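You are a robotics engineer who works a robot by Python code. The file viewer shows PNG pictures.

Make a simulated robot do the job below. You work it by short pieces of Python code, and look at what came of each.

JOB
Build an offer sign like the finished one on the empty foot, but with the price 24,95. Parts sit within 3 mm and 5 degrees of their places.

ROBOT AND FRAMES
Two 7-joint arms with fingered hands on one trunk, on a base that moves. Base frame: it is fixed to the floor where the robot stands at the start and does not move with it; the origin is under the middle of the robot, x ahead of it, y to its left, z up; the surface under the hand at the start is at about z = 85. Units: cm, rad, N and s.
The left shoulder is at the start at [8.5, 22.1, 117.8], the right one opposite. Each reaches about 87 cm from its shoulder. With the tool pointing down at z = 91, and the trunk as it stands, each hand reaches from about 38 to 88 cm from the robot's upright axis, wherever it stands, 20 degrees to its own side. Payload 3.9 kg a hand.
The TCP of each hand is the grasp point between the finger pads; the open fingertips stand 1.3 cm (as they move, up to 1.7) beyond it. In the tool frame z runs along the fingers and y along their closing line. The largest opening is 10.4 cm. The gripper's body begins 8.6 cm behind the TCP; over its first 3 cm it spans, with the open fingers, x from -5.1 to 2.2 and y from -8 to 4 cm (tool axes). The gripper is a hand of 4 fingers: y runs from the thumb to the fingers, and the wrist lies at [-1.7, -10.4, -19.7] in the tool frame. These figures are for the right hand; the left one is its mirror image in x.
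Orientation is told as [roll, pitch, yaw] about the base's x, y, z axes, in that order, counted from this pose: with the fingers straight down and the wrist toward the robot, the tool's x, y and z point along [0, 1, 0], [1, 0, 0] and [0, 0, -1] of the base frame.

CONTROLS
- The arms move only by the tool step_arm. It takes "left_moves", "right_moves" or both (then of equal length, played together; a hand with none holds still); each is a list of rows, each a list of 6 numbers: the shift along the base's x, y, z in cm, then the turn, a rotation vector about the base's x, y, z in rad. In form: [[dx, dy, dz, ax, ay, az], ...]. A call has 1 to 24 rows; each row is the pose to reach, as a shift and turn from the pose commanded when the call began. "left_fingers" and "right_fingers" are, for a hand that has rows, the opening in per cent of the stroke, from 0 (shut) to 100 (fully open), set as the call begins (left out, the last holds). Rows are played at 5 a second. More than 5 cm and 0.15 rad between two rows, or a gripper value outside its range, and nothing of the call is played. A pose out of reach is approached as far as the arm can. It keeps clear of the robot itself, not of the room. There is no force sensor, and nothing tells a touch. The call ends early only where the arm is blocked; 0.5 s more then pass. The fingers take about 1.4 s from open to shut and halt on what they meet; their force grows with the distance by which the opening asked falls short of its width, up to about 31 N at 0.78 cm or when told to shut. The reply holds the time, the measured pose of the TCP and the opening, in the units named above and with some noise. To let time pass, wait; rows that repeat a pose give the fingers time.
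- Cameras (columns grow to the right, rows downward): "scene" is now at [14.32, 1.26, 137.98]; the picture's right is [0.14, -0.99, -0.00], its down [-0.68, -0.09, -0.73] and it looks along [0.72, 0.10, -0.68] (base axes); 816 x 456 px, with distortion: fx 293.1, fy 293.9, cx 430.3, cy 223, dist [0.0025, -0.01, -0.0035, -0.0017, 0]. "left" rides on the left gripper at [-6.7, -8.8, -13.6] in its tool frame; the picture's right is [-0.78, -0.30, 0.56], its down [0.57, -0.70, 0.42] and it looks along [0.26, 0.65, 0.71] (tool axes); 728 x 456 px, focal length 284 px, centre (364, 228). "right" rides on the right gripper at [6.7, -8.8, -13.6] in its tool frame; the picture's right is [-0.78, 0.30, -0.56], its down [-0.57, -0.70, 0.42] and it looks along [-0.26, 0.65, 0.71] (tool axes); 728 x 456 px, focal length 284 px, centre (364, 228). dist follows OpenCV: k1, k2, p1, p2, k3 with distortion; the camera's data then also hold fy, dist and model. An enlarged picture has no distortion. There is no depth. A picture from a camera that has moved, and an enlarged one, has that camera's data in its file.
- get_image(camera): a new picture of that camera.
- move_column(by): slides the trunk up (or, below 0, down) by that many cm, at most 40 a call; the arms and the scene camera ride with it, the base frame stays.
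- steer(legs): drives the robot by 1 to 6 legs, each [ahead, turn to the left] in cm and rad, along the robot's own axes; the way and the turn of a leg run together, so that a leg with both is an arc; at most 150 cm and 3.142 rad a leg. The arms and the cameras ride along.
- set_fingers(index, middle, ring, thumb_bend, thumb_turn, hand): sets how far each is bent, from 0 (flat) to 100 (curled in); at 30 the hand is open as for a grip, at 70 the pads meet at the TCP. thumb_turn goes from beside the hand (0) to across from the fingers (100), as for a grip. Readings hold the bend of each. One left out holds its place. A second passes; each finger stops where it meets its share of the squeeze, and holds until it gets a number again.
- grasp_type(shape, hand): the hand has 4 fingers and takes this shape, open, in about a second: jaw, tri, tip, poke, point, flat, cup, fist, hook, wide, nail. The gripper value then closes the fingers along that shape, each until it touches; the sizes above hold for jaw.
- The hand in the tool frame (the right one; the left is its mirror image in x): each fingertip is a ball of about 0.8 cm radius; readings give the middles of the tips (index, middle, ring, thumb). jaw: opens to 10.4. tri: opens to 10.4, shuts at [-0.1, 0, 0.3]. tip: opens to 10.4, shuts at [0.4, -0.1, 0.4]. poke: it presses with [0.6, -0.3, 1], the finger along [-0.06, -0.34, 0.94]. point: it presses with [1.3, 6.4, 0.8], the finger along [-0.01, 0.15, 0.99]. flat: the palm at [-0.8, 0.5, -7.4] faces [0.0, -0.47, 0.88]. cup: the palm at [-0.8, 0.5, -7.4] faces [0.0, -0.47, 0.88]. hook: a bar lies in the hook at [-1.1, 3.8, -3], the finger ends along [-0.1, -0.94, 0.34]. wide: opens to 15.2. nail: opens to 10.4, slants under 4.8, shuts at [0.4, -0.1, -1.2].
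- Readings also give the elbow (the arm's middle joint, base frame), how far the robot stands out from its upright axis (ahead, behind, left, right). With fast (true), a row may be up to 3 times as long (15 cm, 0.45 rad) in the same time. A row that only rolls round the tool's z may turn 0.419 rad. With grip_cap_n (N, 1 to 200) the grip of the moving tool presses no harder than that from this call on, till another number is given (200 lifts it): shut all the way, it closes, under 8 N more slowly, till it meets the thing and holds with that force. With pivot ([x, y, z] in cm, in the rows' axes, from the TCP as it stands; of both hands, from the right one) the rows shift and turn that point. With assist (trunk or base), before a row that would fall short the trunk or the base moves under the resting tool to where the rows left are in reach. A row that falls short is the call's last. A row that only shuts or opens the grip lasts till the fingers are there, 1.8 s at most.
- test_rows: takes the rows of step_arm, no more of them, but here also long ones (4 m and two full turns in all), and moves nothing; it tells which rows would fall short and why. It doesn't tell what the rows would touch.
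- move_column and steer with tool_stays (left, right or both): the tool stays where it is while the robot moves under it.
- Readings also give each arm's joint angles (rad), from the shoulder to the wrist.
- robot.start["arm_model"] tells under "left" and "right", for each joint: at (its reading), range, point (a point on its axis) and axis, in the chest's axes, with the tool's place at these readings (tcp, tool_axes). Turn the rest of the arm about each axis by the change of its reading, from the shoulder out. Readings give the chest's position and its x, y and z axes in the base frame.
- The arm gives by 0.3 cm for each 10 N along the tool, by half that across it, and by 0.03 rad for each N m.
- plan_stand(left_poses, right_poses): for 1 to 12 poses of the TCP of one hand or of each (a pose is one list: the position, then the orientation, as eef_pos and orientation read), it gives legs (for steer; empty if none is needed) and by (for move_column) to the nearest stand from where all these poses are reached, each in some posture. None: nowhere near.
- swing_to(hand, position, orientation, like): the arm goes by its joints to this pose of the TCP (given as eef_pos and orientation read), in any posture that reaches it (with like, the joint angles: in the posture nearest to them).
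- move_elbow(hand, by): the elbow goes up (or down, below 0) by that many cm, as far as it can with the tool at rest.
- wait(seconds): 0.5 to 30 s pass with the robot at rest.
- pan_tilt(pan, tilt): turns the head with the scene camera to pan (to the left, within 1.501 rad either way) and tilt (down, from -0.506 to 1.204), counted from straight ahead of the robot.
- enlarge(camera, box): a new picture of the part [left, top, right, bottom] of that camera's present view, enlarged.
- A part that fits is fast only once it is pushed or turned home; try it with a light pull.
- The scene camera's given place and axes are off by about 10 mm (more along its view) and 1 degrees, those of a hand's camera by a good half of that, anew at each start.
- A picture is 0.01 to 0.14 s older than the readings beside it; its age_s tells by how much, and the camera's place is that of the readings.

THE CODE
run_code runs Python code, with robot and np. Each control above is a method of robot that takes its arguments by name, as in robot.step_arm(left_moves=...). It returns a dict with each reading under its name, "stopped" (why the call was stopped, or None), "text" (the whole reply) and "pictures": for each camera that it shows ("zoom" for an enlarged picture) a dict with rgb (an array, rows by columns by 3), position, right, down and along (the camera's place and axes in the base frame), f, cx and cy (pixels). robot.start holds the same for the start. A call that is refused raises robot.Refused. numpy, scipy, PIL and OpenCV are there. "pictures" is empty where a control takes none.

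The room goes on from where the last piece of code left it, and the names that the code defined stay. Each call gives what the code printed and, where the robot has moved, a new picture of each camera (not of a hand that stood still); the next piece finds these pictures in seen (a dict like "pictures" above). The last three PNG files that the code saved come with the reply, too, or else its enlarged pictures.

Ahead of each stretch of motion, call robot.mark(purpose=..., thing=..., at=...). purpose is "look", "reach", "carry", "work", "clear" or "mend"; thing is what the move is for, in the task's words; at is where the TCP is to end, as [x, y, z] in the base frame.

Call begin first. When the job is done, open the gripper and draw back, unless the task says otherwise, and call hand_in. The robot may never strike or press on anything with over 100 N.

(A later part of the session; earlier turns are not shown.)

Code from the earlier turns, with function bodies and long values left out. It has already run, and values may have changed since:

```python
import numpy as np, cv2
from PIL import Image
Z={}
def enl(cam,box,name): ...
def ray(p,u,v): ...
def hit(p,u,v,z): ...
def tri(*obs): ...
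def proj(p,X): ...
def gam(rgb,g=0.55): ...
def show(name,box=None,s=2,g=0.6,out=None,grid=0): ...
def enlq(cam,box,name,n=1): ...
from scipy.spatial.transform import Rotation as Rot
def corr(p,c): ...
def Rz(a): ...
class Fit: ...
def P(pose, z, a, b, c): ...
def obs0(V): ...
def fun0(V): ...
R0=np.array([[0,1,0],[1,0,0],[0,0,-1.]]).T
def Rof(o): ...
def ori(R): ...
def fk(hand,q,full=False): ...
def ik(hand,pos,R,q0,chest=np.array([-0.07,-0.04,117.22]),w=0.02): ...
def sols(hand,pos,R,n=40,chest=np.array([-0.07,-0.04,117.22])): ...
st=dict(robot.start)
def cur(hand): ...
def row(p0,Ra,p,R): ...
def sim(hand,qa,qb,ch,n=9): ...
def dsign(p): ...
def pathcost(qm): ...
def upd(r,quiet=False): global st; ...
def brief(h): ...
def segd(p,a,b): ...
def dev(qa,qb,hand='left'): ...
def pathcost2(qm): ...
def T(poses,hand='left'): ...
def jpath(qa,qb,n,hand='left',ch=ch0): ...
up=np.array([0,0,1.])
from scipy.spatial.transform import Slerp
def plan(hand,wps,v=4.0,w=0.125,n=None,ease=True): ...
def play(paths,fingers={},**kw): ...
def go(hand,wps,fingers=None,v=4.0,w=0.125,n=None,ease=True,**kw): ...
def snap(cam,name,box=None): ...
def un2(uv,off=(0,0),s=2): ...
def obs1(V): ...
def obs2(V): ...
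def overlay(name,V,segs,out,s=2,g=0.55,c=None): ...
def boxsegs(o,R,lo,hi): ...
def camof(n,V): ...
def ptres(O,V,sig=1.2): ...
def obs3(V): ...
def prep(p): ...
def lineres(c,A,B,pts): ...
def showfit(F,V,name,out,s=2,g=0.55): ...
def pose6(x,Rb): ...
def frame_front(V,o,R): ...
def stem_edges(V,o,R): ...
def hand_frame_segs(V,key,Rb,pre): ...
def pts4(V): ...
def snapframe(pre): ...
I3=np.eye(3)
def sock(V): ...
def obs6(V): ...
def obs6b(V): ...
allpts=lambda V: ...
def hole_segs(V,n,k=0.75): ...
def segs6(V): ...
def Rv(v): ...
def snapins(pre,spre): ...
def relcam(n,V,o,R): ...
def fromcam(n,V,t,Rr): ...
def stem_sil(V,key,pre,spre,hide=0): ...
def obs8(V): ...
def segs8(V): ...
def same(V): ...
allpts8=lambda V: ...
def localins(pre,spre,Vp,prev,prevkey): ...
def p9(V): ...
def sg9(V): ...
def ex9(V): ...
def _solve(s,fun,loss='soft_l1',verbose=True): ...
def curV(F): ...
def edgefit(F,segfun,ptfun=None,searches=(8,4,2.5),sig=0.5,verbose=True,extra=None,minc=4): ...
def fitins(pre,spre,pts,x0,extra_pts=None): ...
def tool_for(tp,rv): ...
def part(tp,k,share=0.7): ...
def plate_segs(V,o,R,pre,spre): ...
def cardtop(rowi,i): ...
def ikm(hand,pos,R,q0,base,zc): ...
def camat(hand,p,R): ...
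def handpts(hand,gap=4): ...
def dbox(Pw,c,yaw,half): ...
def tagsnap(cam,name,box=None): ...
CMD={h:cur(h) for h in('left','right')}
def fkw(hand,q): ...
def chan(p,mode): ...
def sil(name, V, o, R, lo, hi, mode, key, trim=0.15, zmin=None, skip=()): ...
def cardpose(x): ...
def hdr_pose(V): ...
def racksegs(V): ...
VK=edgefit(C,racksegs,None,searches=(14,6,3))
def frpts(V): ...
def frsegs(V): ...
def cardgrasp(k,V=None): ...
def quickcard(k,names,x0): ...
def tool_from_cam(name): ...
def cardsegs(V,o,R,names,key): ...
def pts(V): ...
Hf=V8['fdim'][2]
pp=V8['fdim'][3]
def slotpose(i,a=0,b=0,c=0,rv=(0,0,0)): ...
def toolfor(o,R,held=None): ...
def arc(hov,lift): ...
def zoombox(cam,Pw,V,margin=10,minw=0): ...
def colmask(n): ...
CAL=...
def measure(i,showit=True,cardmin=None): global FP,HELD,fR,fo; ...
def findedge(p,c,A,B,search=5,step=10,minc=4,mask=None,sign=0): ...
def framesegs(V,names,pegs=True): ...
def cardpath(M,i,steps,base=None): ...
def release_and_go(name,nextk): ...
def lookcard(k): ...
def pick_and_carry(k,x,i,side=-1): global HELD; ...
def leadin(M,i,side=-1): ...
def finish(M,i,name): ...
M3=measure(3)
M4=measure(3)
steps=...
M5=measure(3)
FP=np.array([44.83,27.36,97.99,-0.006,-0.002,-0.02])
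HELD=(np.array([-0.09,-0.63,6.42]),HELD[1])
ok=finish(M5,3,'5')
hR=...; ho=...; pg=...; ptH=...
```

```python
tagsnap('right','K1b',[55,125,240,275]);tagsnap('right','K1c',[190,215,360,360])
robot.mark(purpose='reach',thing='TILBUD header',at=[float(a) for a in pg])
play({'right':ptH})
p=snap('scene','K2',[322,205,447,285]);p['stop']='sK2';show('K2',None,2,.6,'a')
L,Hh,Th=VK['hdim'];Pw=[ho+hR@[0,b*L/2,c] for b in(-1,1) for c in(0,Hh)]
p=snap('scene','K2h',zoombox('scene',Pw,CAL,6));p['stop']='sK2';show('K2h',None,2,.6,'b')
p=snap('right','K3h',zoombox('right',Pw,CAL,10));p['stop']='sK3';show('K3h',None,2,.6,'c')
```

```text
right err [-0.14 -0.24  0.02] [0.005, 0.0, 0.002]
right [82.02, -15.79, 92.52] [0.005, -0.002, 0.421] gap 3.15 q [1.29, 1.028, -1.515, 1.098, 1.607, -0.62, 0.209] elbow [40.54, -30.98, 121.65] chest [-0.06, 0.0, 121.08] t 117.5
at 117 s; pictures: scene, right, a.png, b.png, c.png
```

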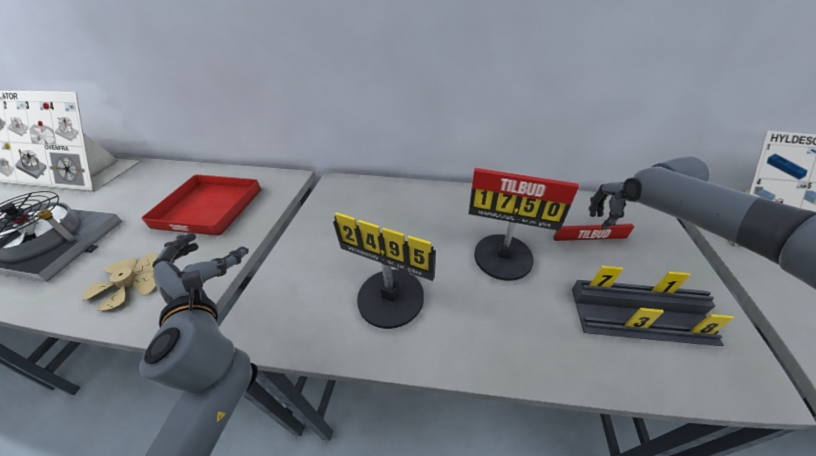

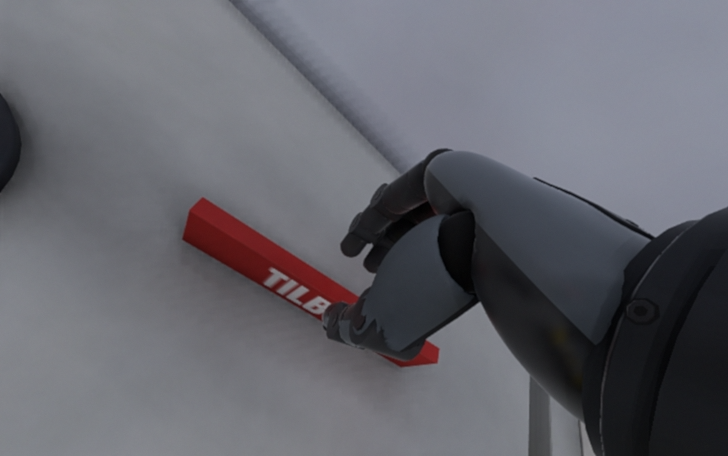

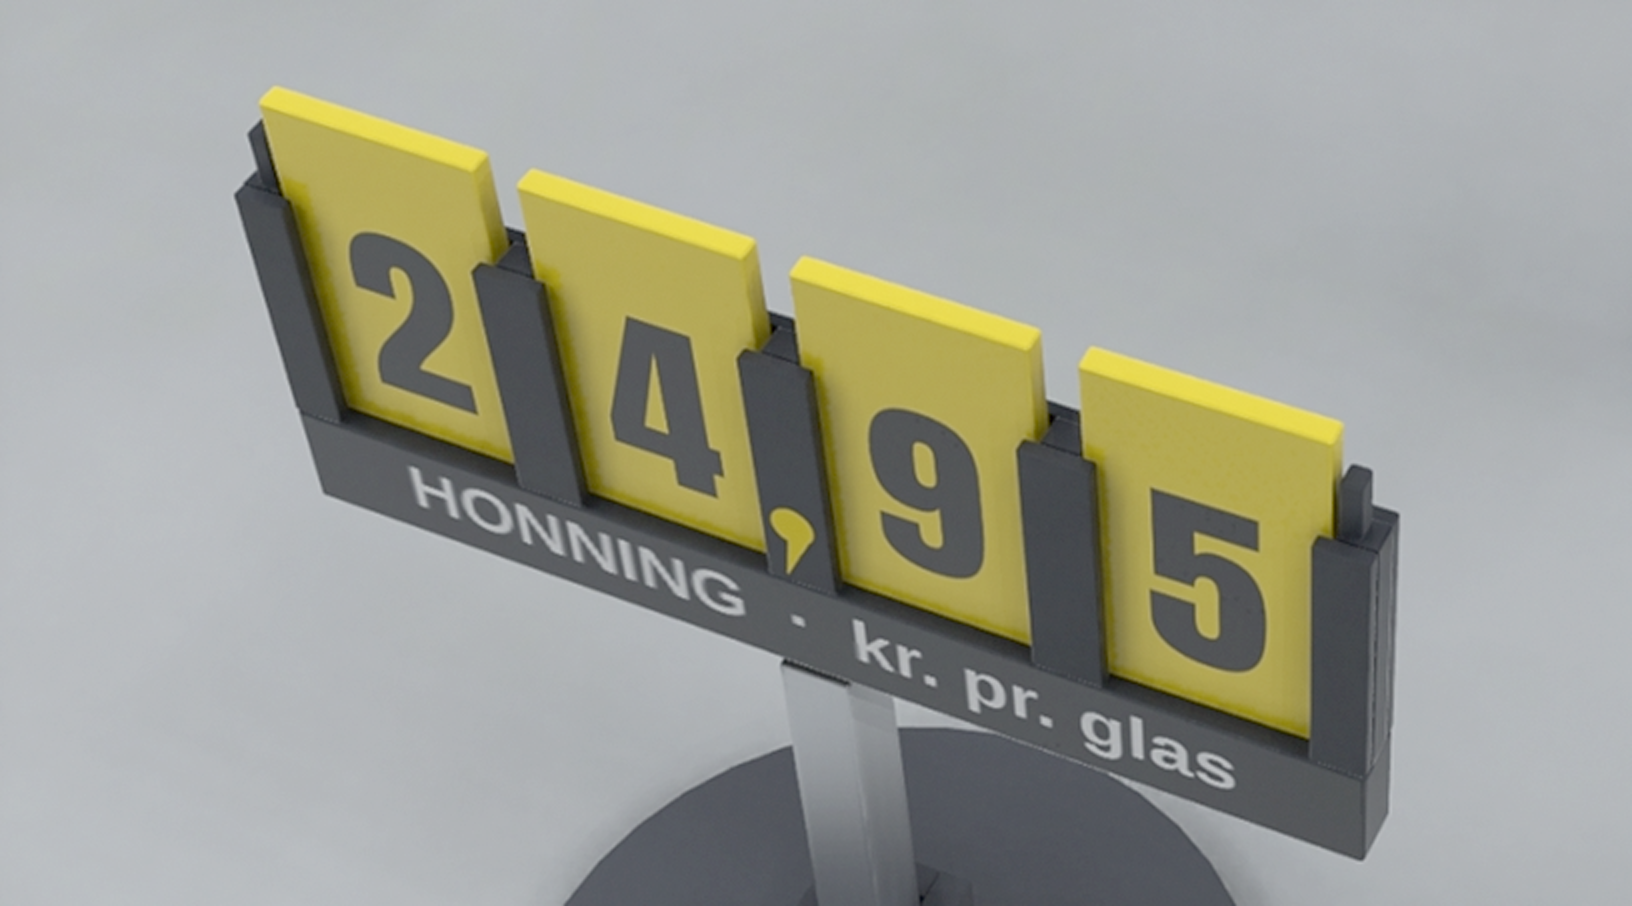

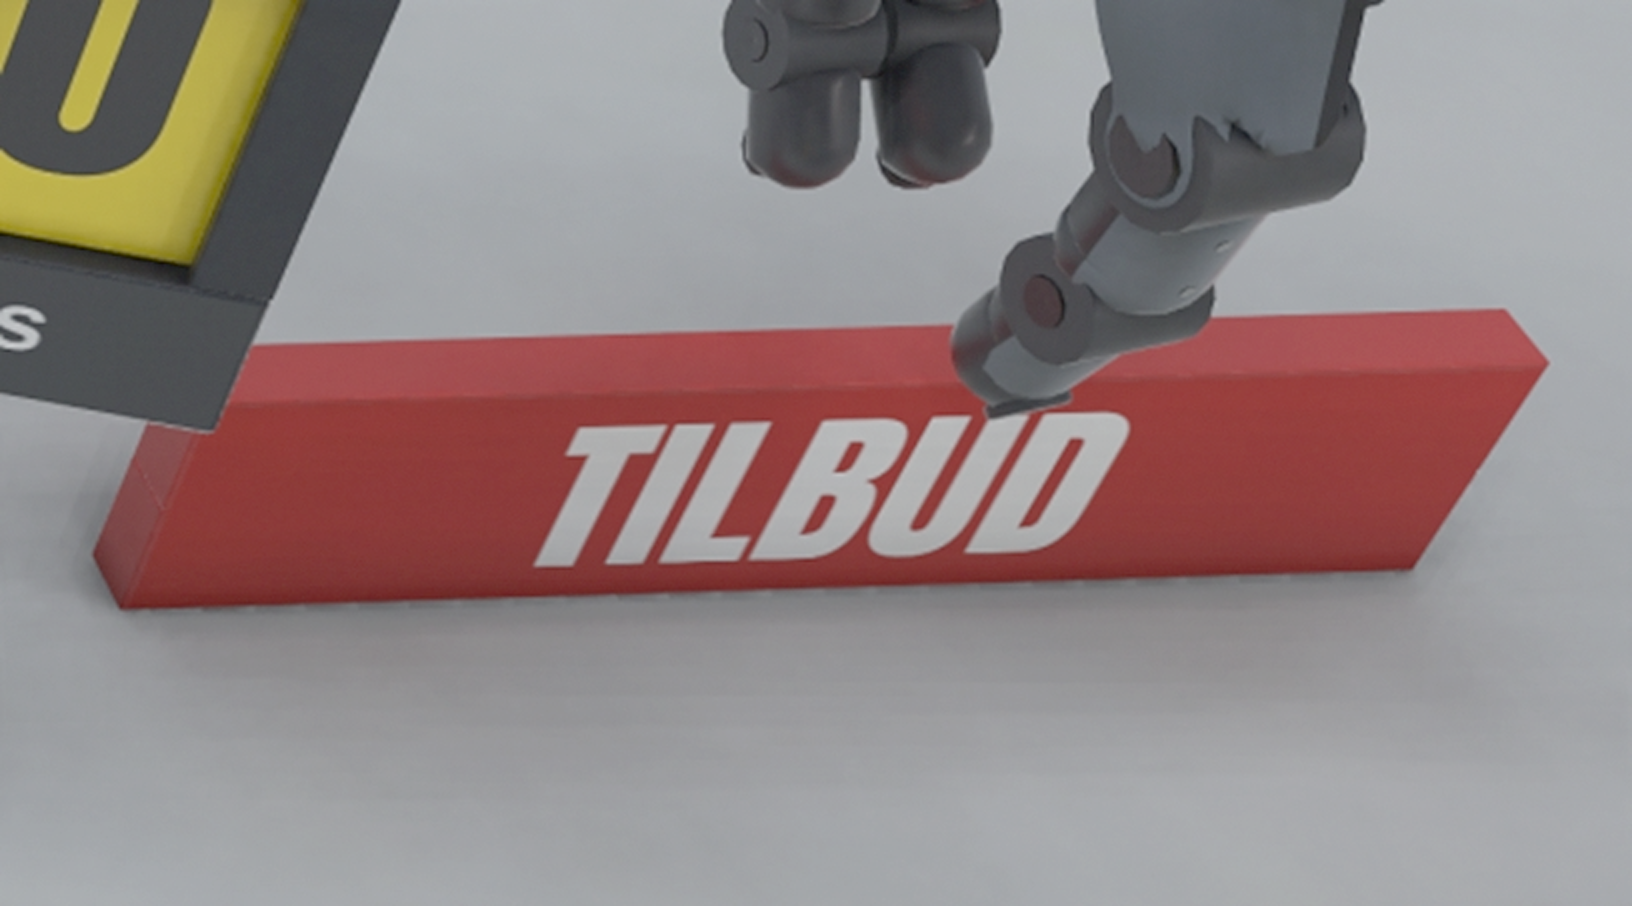

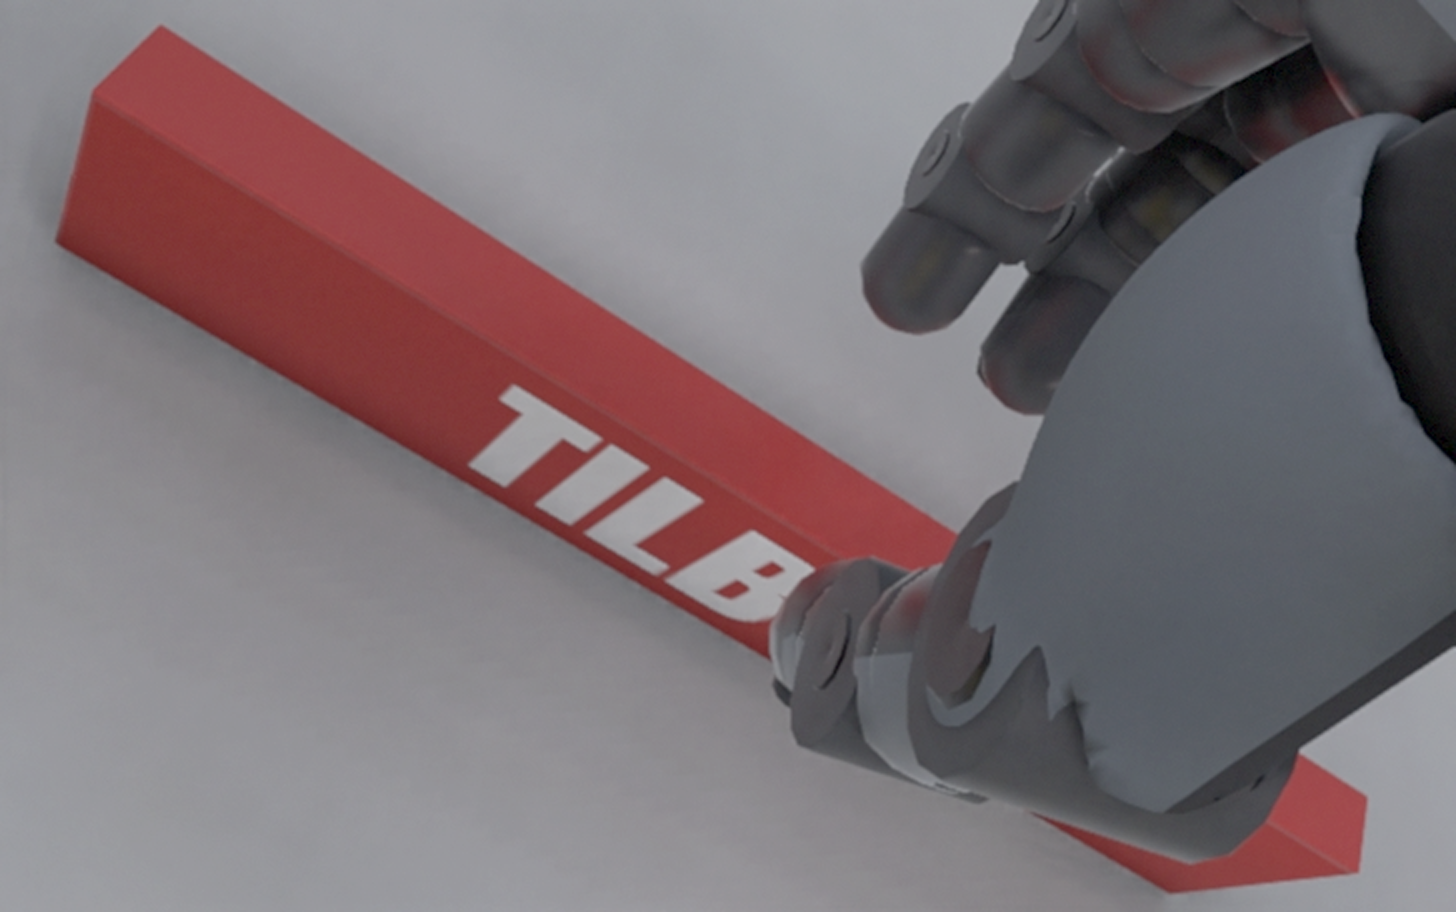

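```python
Pe=[ho+hR@[a,L/2,c] for a in(-1,1) for c in(0,Hh)]
p=snap('scene','K2e',zoombox('scene',Pe,CAL,4));p['stop']='sK2'
im=Z['K2e']['rgb'].astype(float);print(im.shape)
g=im[...,0];g=cv2.GaussianBlur(g,(0,0),2);g2=g-cv2.GaussianBlur(g,(0,0),15)
Image.fromarray(np.clip(128+g2*14,0,255).astype(np.uint8)).resize((im.shape[1]*2,im.shape[0]*2)).save('b.png')
show('K2e',None,2,.6,'a')
G=Fit();G.fixed=dict(CAL);G.add('h',[82.16,-15.55,85.27,0,0,0.419],[1,1,.05,.003,.003,.05]);G.add('hdim',[20.55,4.43,1.2],[.3,.3,.4]);G.add('sK2',[0]*6,[.08]*3+[.0012]*3);G.add('sK3',[0]*6,[.2]*3+[.003]*3)
def hsegs(V,o,R,names,key):
    L,H,T_=V['hdim'];S=[]
    for n in names:S+=sil(n,V,o,R,(-T_/2,-L/2,0),(T_/2,L/2,H),'r',key)
    return S
V=edgefit(G,lambda V:hsegs(V,*pose6(V['h'],I3),['K2h','K3h'],'h'),None,searches=(25,12,5,2.5),verbose=True,minc=6)
showfit(G,V,'K3h','c',g=.6)
```

```text
(453, 816, 3)
h [82.123, -15.506, 85.255, -0.0, -0.001, 0.418] +- [0.156, 0.118, 0.048, 0.002, 0.003, 0.002]
hdim [20.514, 4.44, 1.183] +- [0.052, 0.019, 0.014]
sK2 [0.007, -0.009, 0.008, 0.0, 0.0, 0.0] +- [0.076, 0.073, 0.079, 0.001, 0.001, 0.001]
sK3 [0.079, -0.077, -0.23, -0.0, 0.0, -0.001] +- [0.13, 0.108, 0.092, 0.002, 0.002, 0.002]
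rms 0.13 n 193
at 117 s; pictures: b.png, a.png, c.png
```

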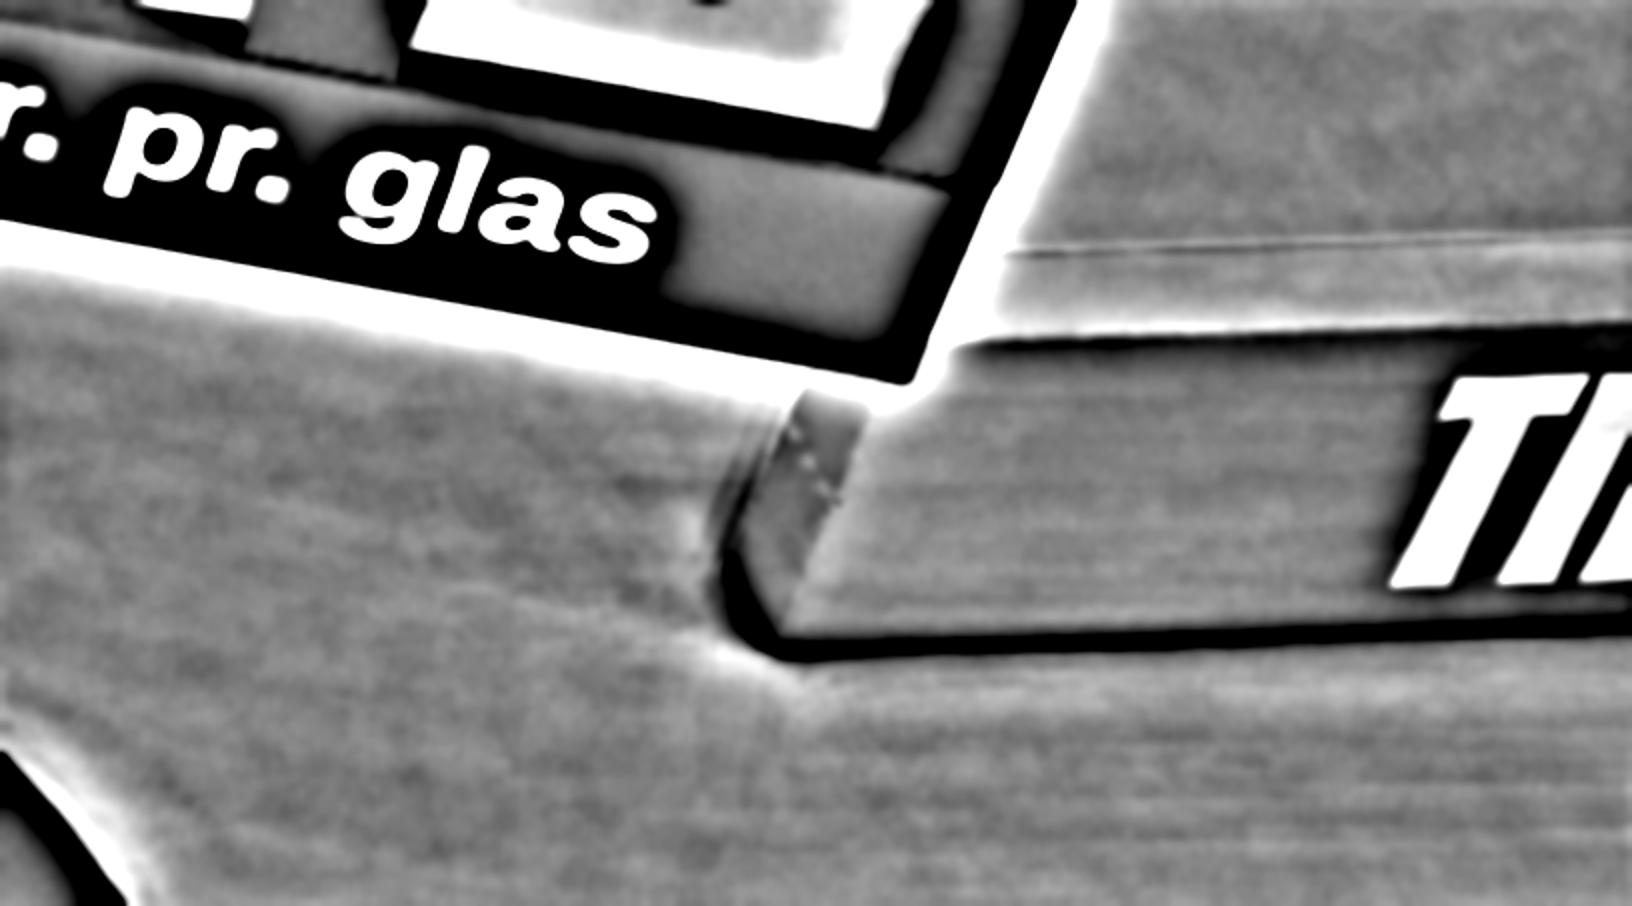

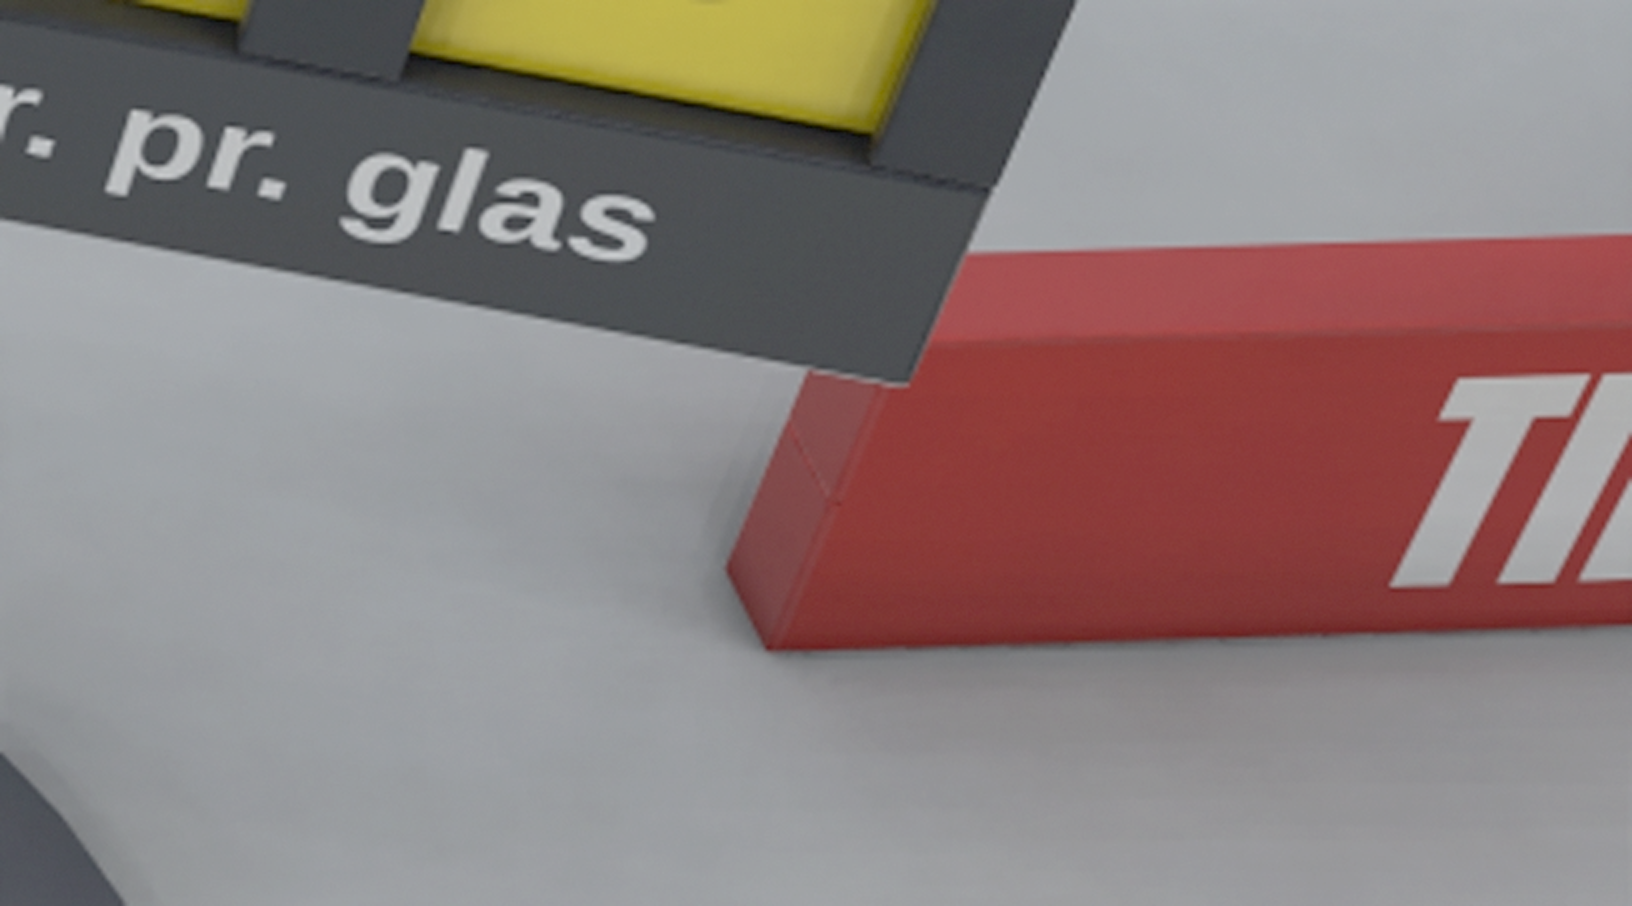

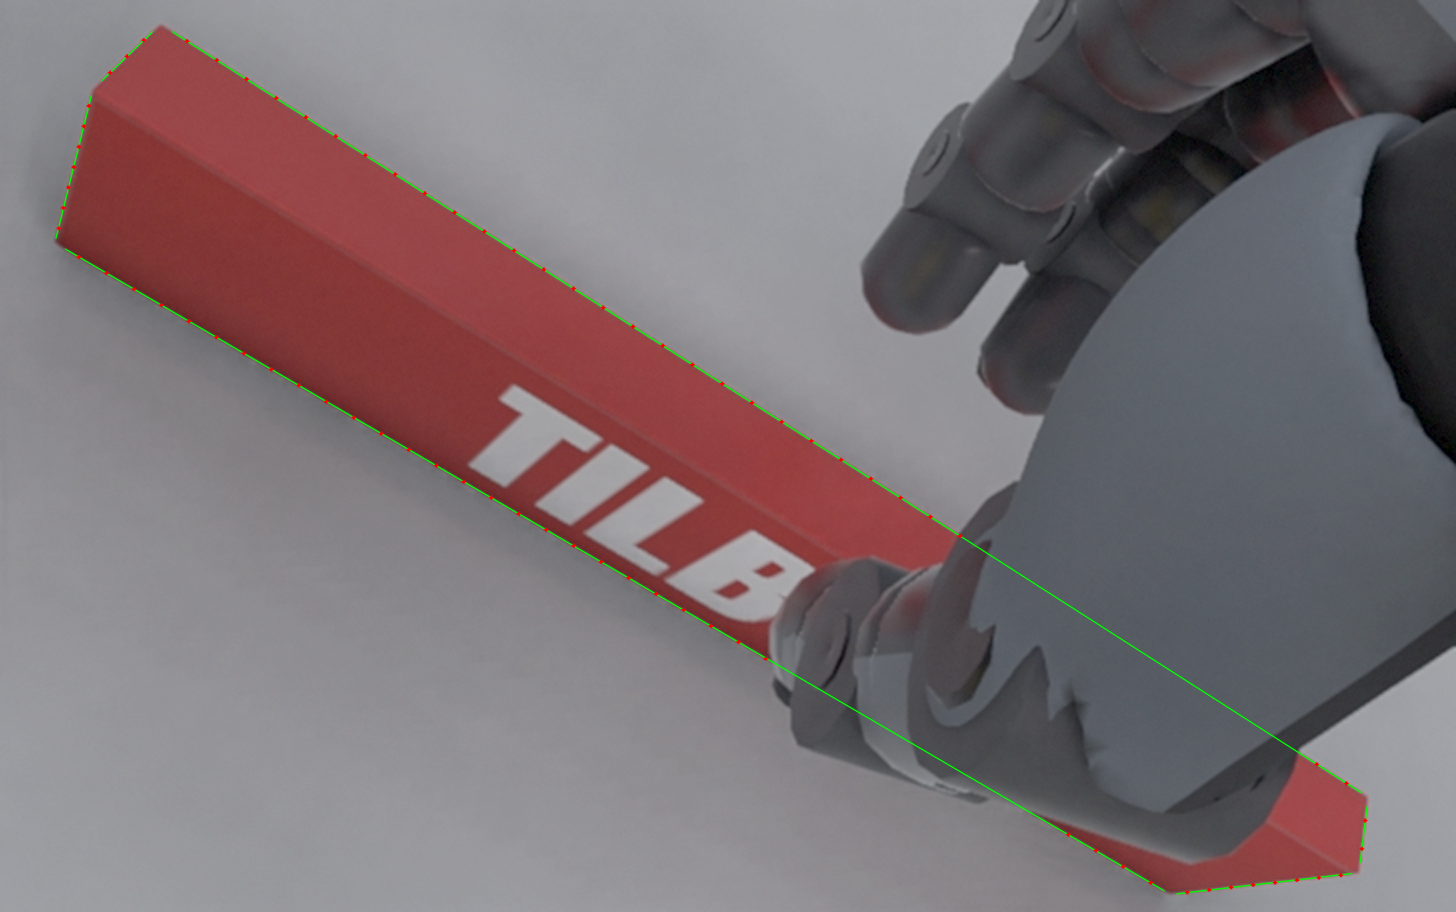

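```python
CAL['hdim']=np.array(V['hdim']);VH=V
print({k:np.round(CAL[k],3).tolist() for k in ('cd','ch','fdim','peg','W')},pp,Hf)
def seatpose(V,i):
    o,R=pose6(V['p'],I3);k=V['k%d'%i]  # a, b, top above frame top, yaw, lean
    Rk=R@Rv([0,k[4],k[3]]);return o+R@np.array([k[0],(1.5-i)*pp+k[1],Hf+k[2]]),Rk
def seatsegs(V,names,idx=range(4)):
    w,t=V['cd'];S=[]
    for i in idx:
        o,R=seatpose(V,i)
        for n in names: S+=sil(n,V,o,R,(-t/2,-w/2,-1.7),(t/2,w/2,0),'y','k%d'%i,zmin=-1.2)
    return S
for n in ['K1a','K1b','K1c','K2']:
    Z[n+'m']=dict(Z[n]);colmask(n+'m')
G=Fit();G.fixed=dict(CAL);G.add('p',FP,[.3,.3,.1,.01,.004,.02]);G.add('sK1',[0]*6,[.2]*3+[.003]*3);G.add('sK2',[0]*6,[.08]*3+[.0012]*3)
for i in range(4): G.add('k%d'%i,[0,0,1.95,0,0],[.1,.06,.1,.02,.005])
NN=['K1a','K1b','K1c','K2']
V=edgefit(G,lambda V:seatsegs(V,NN)+framesegs(V,[n+'m' for n in NN]),None,searches=(22,12,5,2.5),verbose=True,minc=8)
G.S=[((s[0][:-1] if s[0].endswith('m') else s[0]),)+tuple(s[1:]) for s in G.S]
showfit(G,V,'K2','a',g=.6);showfit(G,V,'K1b','b',g=.6);VS=V
```

```text
{'cd': [4.138, 0.437], 'ch': 7.127, 'fdim': [1.107, 2.208, 7.393, 4.956, 1.259, 0.958, 1.337, 11.397], 'peg': [9.758, 0.344, 0.422, 1.162], 'W': 20.499} 4.95643886932593 7.392583775996177
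p [44.749, 27.109, 98.033, 0.001, -0.001, -0.034] +- [0.087, 0.089, 0.065, 0.002, 0.002, 0.001]
sK1 [0.36, 0.206, -0.108, -0.001, 0.0, -0.0] +- [0.075, 0.08, 0.075, 0.002, 0.002, 0.001]
sK2 [-0.062, 0.005, 0.076, -0.0, -0.0, -0.0] +- [0.073, 0.068, 0.068, 0.001, 0.001, 0.001]
k0 [0.075, 0.079, 1.89, -0.001, 0.002] +- [0.02, 0.02, 0.031, 0.003, 0.005]
k1 [0.054, 0.076, 1.861, -0.005, 0.002] +- [0.014, 0.013, 0.022, 0.003, 0.005]
k2 [-0.015, 0.035, 1.924, -0.0, 0.002] +- [0.013, 0.011, 0.019, 0.003, 0.005]
k3 [-0.03, 0.006, 1.973, 0.009, 0.0] +- [0.017, 0.011, 0.024, 0.006, 0.005]
rms 0.52 n 456
at 117 s; pictures: a.png, b.png
```

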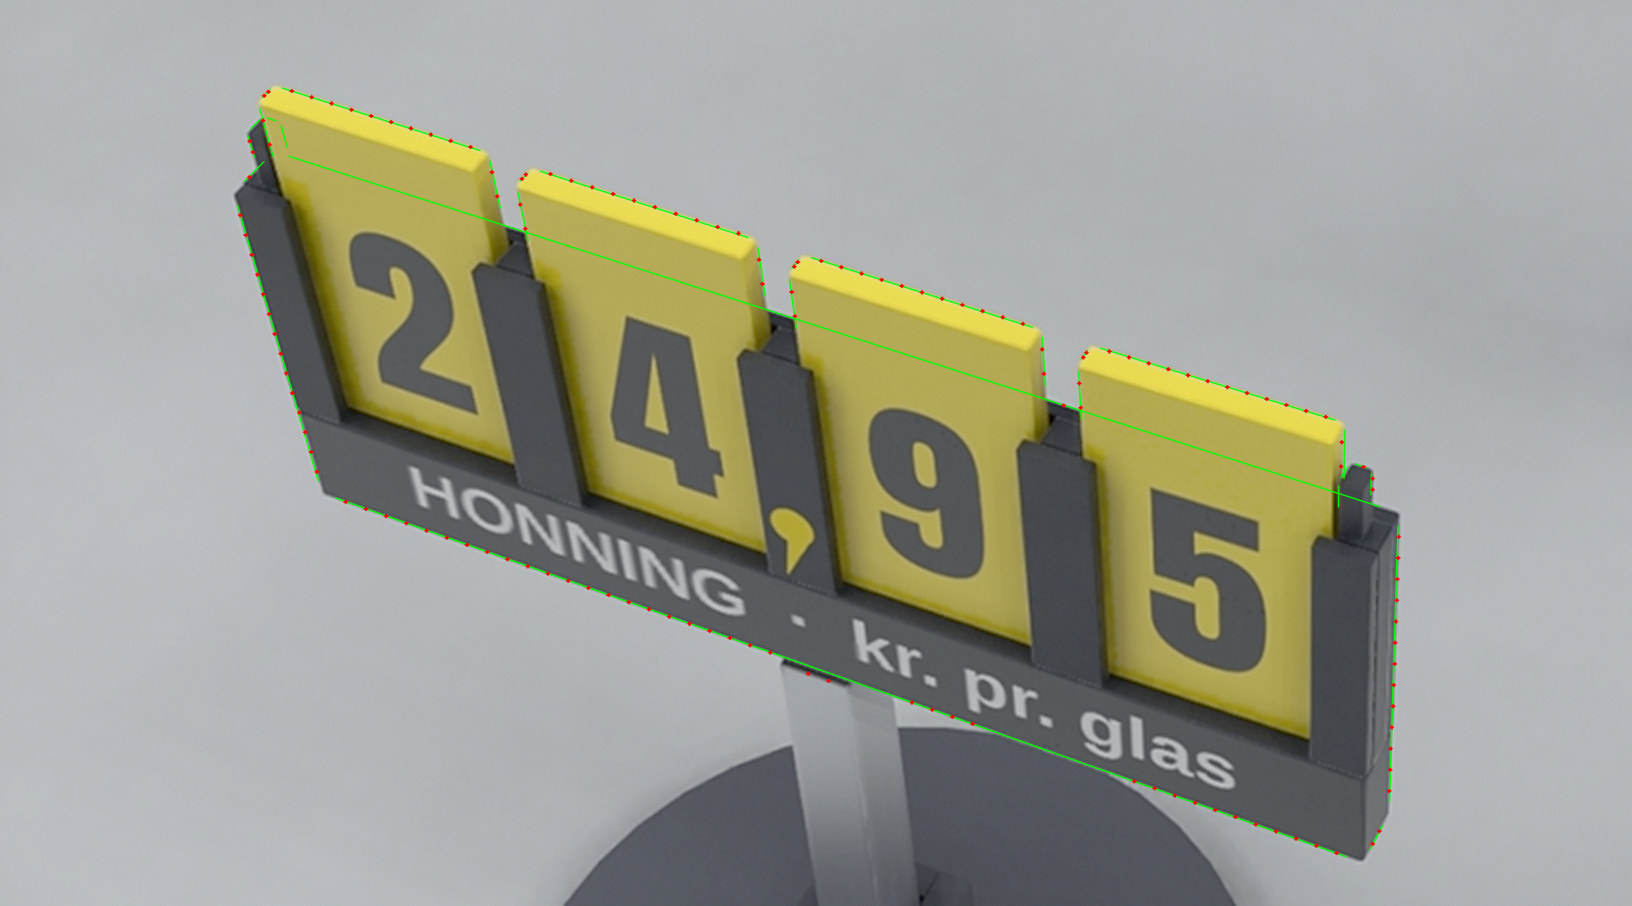

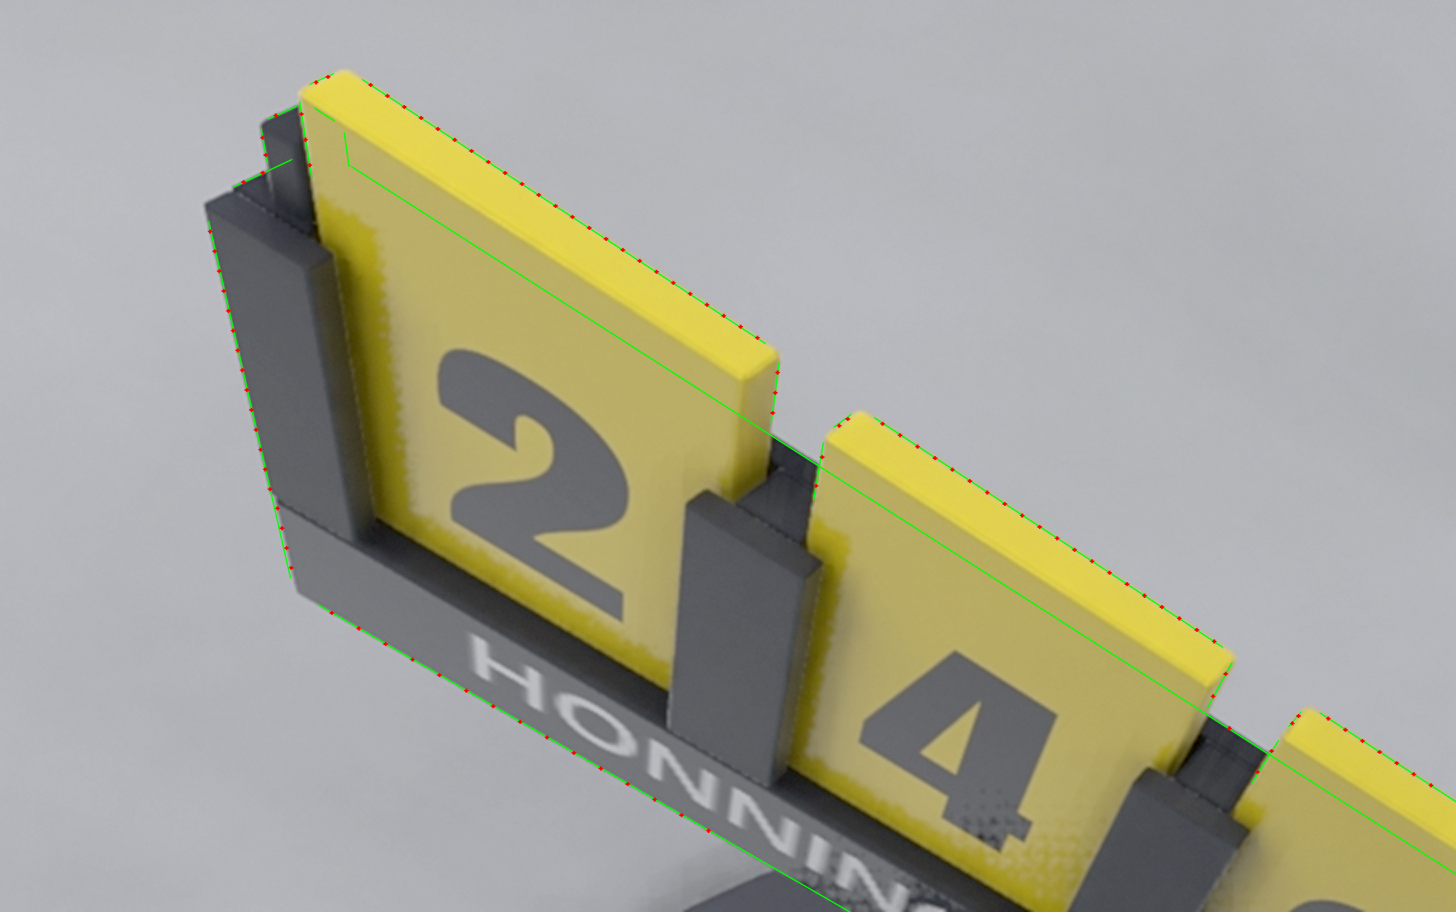

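```python
G=Fit();G.fixed=dict(CAL);G.add('p',VS['p'],[.3,.3,.1,.01,.004,.02]);G.add('sK1',[0]*6,[.2]*3+[.003]*3);G.add('sK2',[0]*6,[.08]*3+[.0012]*3)
for i in range(4): G.add('k%d'%i,[0,0,1.93,0,0],[.1,.06,.004,.01,.003])
V=edgefit(G,lambda V:seatsegs(V,NN)+framesegs(V,[n+'m' for n in NN]),None,searches=(8,4,2.5),verbose=True,minc=8)
VS=V;FP=np.array(V['p']);fo,fR=pose6(FP,I3)
for i in range(4): CAL['k%d'%i]=np.array(V['k%d'%i])
# header in the arm's own frame
o,R=pose6(VH['h'],I3);tc,Rc_=relcam('K3h',VH,o,R);c=corr(Z['K3h'],CAL['right']);M=np.stack([c['right'],c['down'],c['along']],1)
oh=c['position']+M@tc;Rh_=M@Rc_;print('header by arm',oh,Rot.from_matrix(Rh_).as_rotvec())
Rg=Rof([0,0,0.418]);pg=oh+Rh_@[0.05,0.1,4.44-1.3]
robot.mark(purpose='reach',thing='TILBUD header',at=[float(a) for a in pg])
go('right',[(pg,Rg)],n=3)
go('right',[(pg,Rg)],fingers=0,n=1);print(st['right_fingertips'])
Pw=[oh+Rh_@[a,b*L/2,c] for a in(-.6,.6) for b in(-1,1) for c in(0,Hh)]
p=snap('right','Hg',zoombox('right',Pw,CAL,12));p['stop']=None
G=Fit();G.fixed=dict(CAL);G.add('h',list(oh)+list(Rot.from_matrix(Rh_).as_rotvec()),[.5,.5,.2,.03,.1,.05])
V=edgefit(G,lambda V:hsegs(V,*pose6(V['h'],I3),['Hg'],'h'),None,searches=(30,14,6,2.5),verbose=True,minc=6);showfit(G,V,'Hg','a',g=.6)
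pt_,Rt=tool_from_cam('Hg');o,R=pose6(V['h'],I3);HELDH=(Rt.T@(o-pt_),Rt.T@R);print(HELDH[0],Rot.from_matrix(R0@HELDH[1]).as_rotvec())
```

```text
p [44.755, 27.092, 98.042, -0.001, -0.001, -0.035] +- [0.087, 0.089, 0.065, 0.002, 0.002, 0.001]
sK1 [0.375, 0.203, -0.11, -0.0, 0.001, -0.001] +- [0.075, 0.079, 0.075, 0.002, 0.002, 0.001]
sK2 [-0.051, -0.001, 0.054, 0.0, -0.0, 0.0] +- [0.073, 0.068, 0.068, 0.001, 0.001, 0.001]
k0 [0.053, 0.053, 1.93, -0.002, 0.001] +- [0.008, 0.007, 0.004, 0.002, 0.003]
k1 [0.013, 0.044, 1.928, -0.006, 0.0] +- [0.007, 0.01, 0.004, 0.003, 0.003]
k2 [-0.02, 0.022, 1.93, -0.0, 0.001] +- [0.008, 0.01, 0.004, 0.003, 0.003]
k3 [-0.009, -0.001, 1.932, 0.01, 0.001] +- [0.011, 0.011, 0.004, 0.005, 0.003]
rms 0.57 n 455
header by arm [ 82.21 -15.51  85.01] [ 0.   -0.    0.42]
right err [-0.09  0.06 -0.02] [0.005, 0.002, 0.003]
right [82.12, -15.34, 88.13] [0.005, 0.0, 0.421] gap 3.15 q [1.25, 0.955, -1.548, 1.016, 1.628, -0.552, 0.183] elbow [40.83, -29.51, 119.18] chest [-0.08, 0.04, 120.85] t 118.5
right err [-0.11 -0.11 -0.02] [0.005, 0.002, 0.003]
right [82.1, -15.51, 88.13] [0.005, 0.0, 0.421] gap 0.57 q [1.248, 0.955, -1.548, 1.014, 1.628, -0.552, 0.182] elbow [40.83, -29.51, 119.18] chest [-0.08, 0.01, 120.85] t 120.4
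[[0.86, 0.96, 0.4], [-1.08, 0.88, 0.39], [-3.0, -0.68, -6.02], [-0.03, -1.26, 0.17]]
h [81.947, -15.719, 85.127, 0.002, 0.008, 0.391] +- [0.012, 0.011, 0.027, 0.005, 0.004, 0.002]
rms 0.16 n 89
[-0.15 -0.3   3.  ] [-0.    0.01 -0.03]
at 120 s; pictures: scene, right, a.png
```

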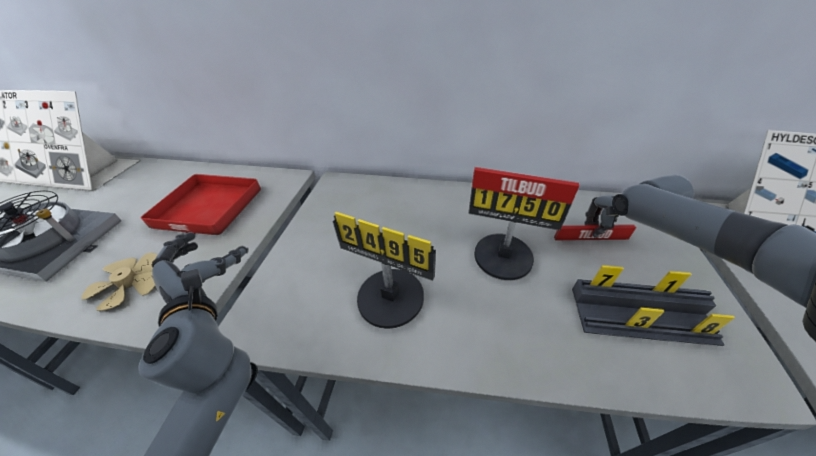

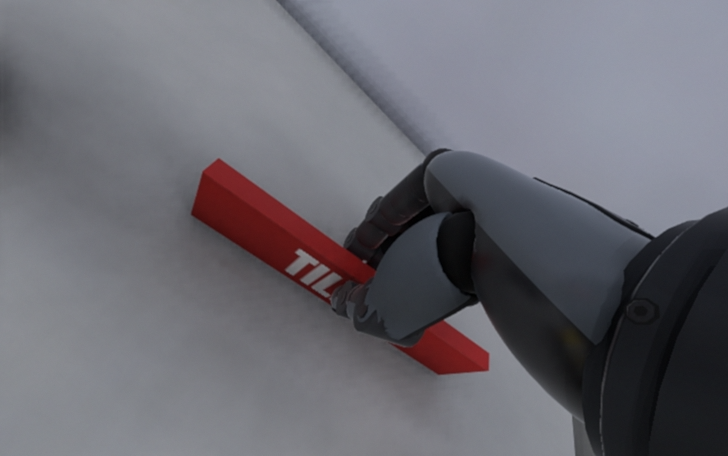

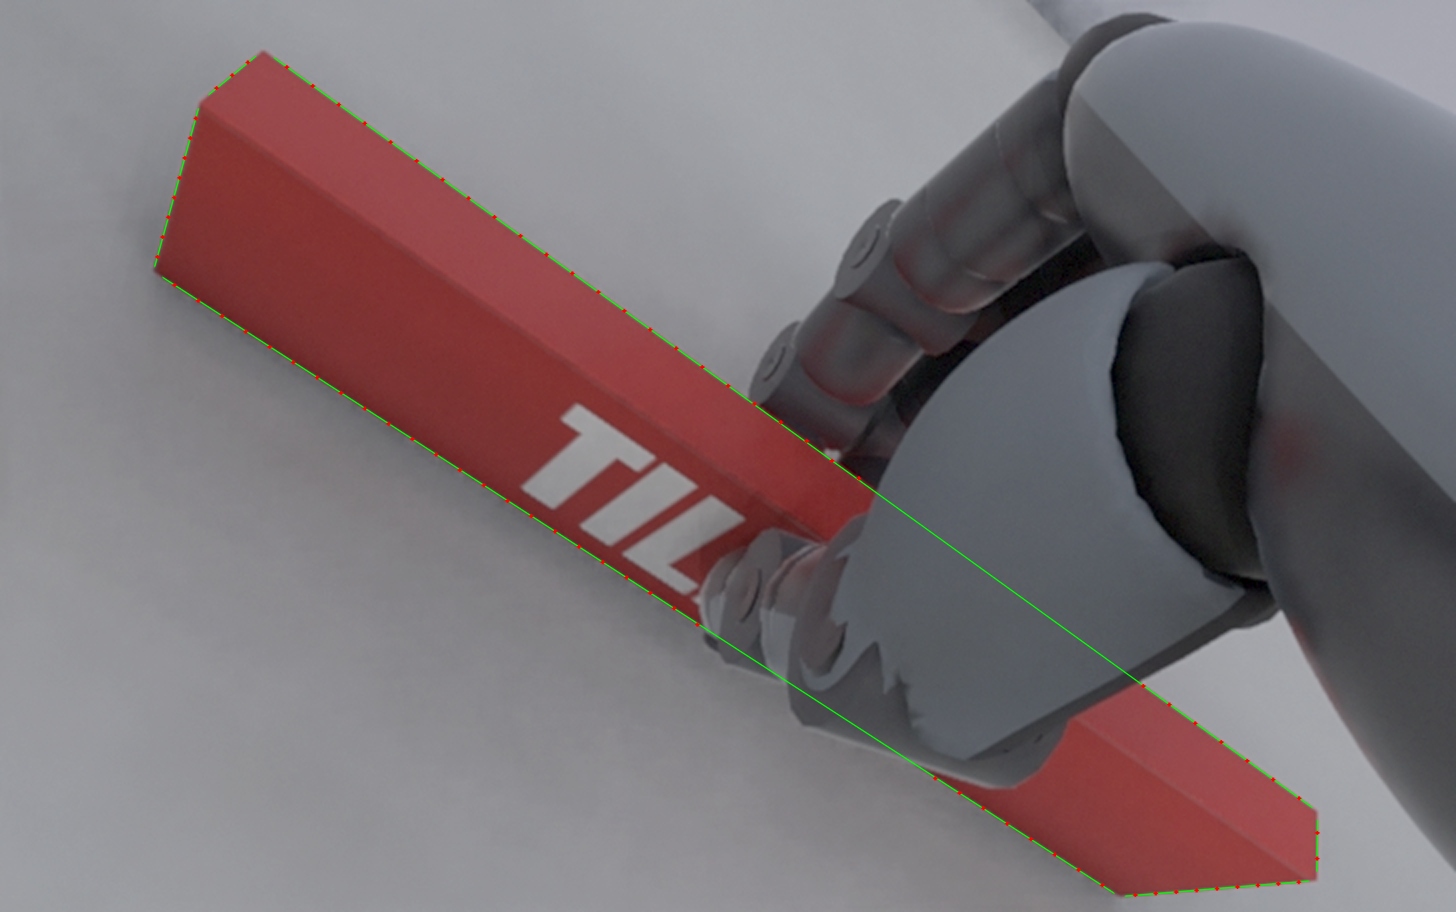

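```python
def hpose(a=0,b=0,c=0,rv=(0,0,0)): return slotpose(1.5,a,b,c,rv)
def boxdist(P,o,R,lo,hi):
    q=(P-o)@R;return np.linalg.norm(np.maximum(0,np.maximum(np.array(lo)-q,q-np.array(hi))),axis=1).min()
hp=np.array([[a,b,c] for a in(-.6,.6) for b in np.linspace(-10.3,10.3,22) for c in(0,2.2,4.44)])
def clear(pt):
    for p,R in pt:
        o,Rh=p+R@HELDH[0],R@HELDH[1];P=np.r_[o+hp@Rh.T,[p+R@np.array(v) for v in([6.7,-8.8,-13.6],[1.2,4,-4],[1.2,6,-8],[2.5,-5,-9])]]
        print(np.round(p,1),'sign %.1f rack %.1f new %.1f'%(boxdist(P,np.array([66.5,5.6,85]),Rz(.094),(-.6,-10.3,0),(.6,10.3,24.8)),boxdist(P,np.array([63.1,-21.9,85]),Rz(.256),(-12,-14,0),(2,10,11.4)),boxdist(P,fo,fR,(-.6,-10.3,0),(.6,10.3,9.35))))
hov=toolfor(*hpose(-0.1,0.55,4.3,(-0.08,0,0)),held=HELDH);print(hov[0],ori(hov[1]))
pc,Rc=CMD['right'];sl=Slerp([0,1],Rot.from_matrix([Rc,hov[1]]))
wps=[(pc+2*up,Rc),(np.array([78.5,-17,99.]),sl(0.03).as_matrix()),(np.array([68,-18,108.]),sl(0.12).as_matrix()),(np.array([57.5,-8,113.5]),sl(0.4).as_matrix()),(np.array([50.5,10,115.5]),sl(0.75).as_matrix()),(np.array([45.6,24,115.]),sl(0.97).as_matrix()),hov]
ptC=plan('right',wps,v=4.2);clear(ptC)
rr=robot.test_rows(right_moves=[row(*CMD['right'],p,R) for p,R in ptC[:22]+[ptC[-1],toolfor(*hpose(),held=HELDH)]]);print(len(ptC),rr['text'])
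```

```text
[ 44.94  28.05 112.71] [-0.08 -0.01 -0.  ]
[ 82.2 -15.4  90.8] sign 8.9 rack 11.6 new 39.7
[ 81.5 -15.8  93.7] sign 9.0 rack 13.2 new 39.5
[ 80.  -16.5  96.6] sign 7.9 rack 13.6 new 38.9
[ 78.2 -17.1  99.4] sign 6.5 rack 11.8 new 37.9
[ 75.8 -17.4 102.1] sign 5.0 rack 9.9 new 36.4
[ 72.8 -17.8 104.7] sign 3.8 rack 8.5 new 34.5
[ 69.5 -18.  107. ] sign 3.6 rack 8.4 new 32.6
[ 66.5 -17.7 108.9] sign 4.6 rack 9.5 new 30.7
[ 63.5 -15.7 110.7] sign 6.1 rack 11.2 new 27.4
[ 60.5 -12.4 112.2] sign 7.8 rack 12.8 new 23.2
[ 58.   -8.8 113.3] sign 9.2 rack 14.0 new 19.0
[ 56.1  -5.5 114. ] sign 10.5 rack 14.9 new 15.5
[ 54.5  -1.8 114.6] sign 11.6 rack 15.7 new 11.9
[ 53.1   2.2 115.1] sign 12.7 rack 17.0 new 8.7
[ 51.8   6.1 115.4] sign 13.8 rack 19.1 new 6.7
[ 50.5   9.9 115.5] sign 14.5 rack 21.5 new 5.9
[ 49.2  13.5 115.5] sign 15.3 rack 24.1 new 5.1
[ 47.8  16.9 115.4] sign 16.5 rack 26.8 new 4.5
[ 46.6  20.2 115.3] sign 18.2 rack 29.6 new 4.1
[ 45.8  23.1 115.1] sign 19.1 rack 32.2 new 3.9
[ 45.3  25.8 114.3] sign 19.7 rack 34.2 new 3.2
[ 44.9  28.  112.7] sign 20.1 rack 35.6 new 1.6
22 every row is in reach
right fingertips at the last pose, as now bent (base frame): [[46.0, 28.1, 108.0], [45.9, 26.2, 108.0], [44.2, 24.3, 114.4], [43.7, 27.3, 108.2]]
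at 120 s; pictures: scene
```

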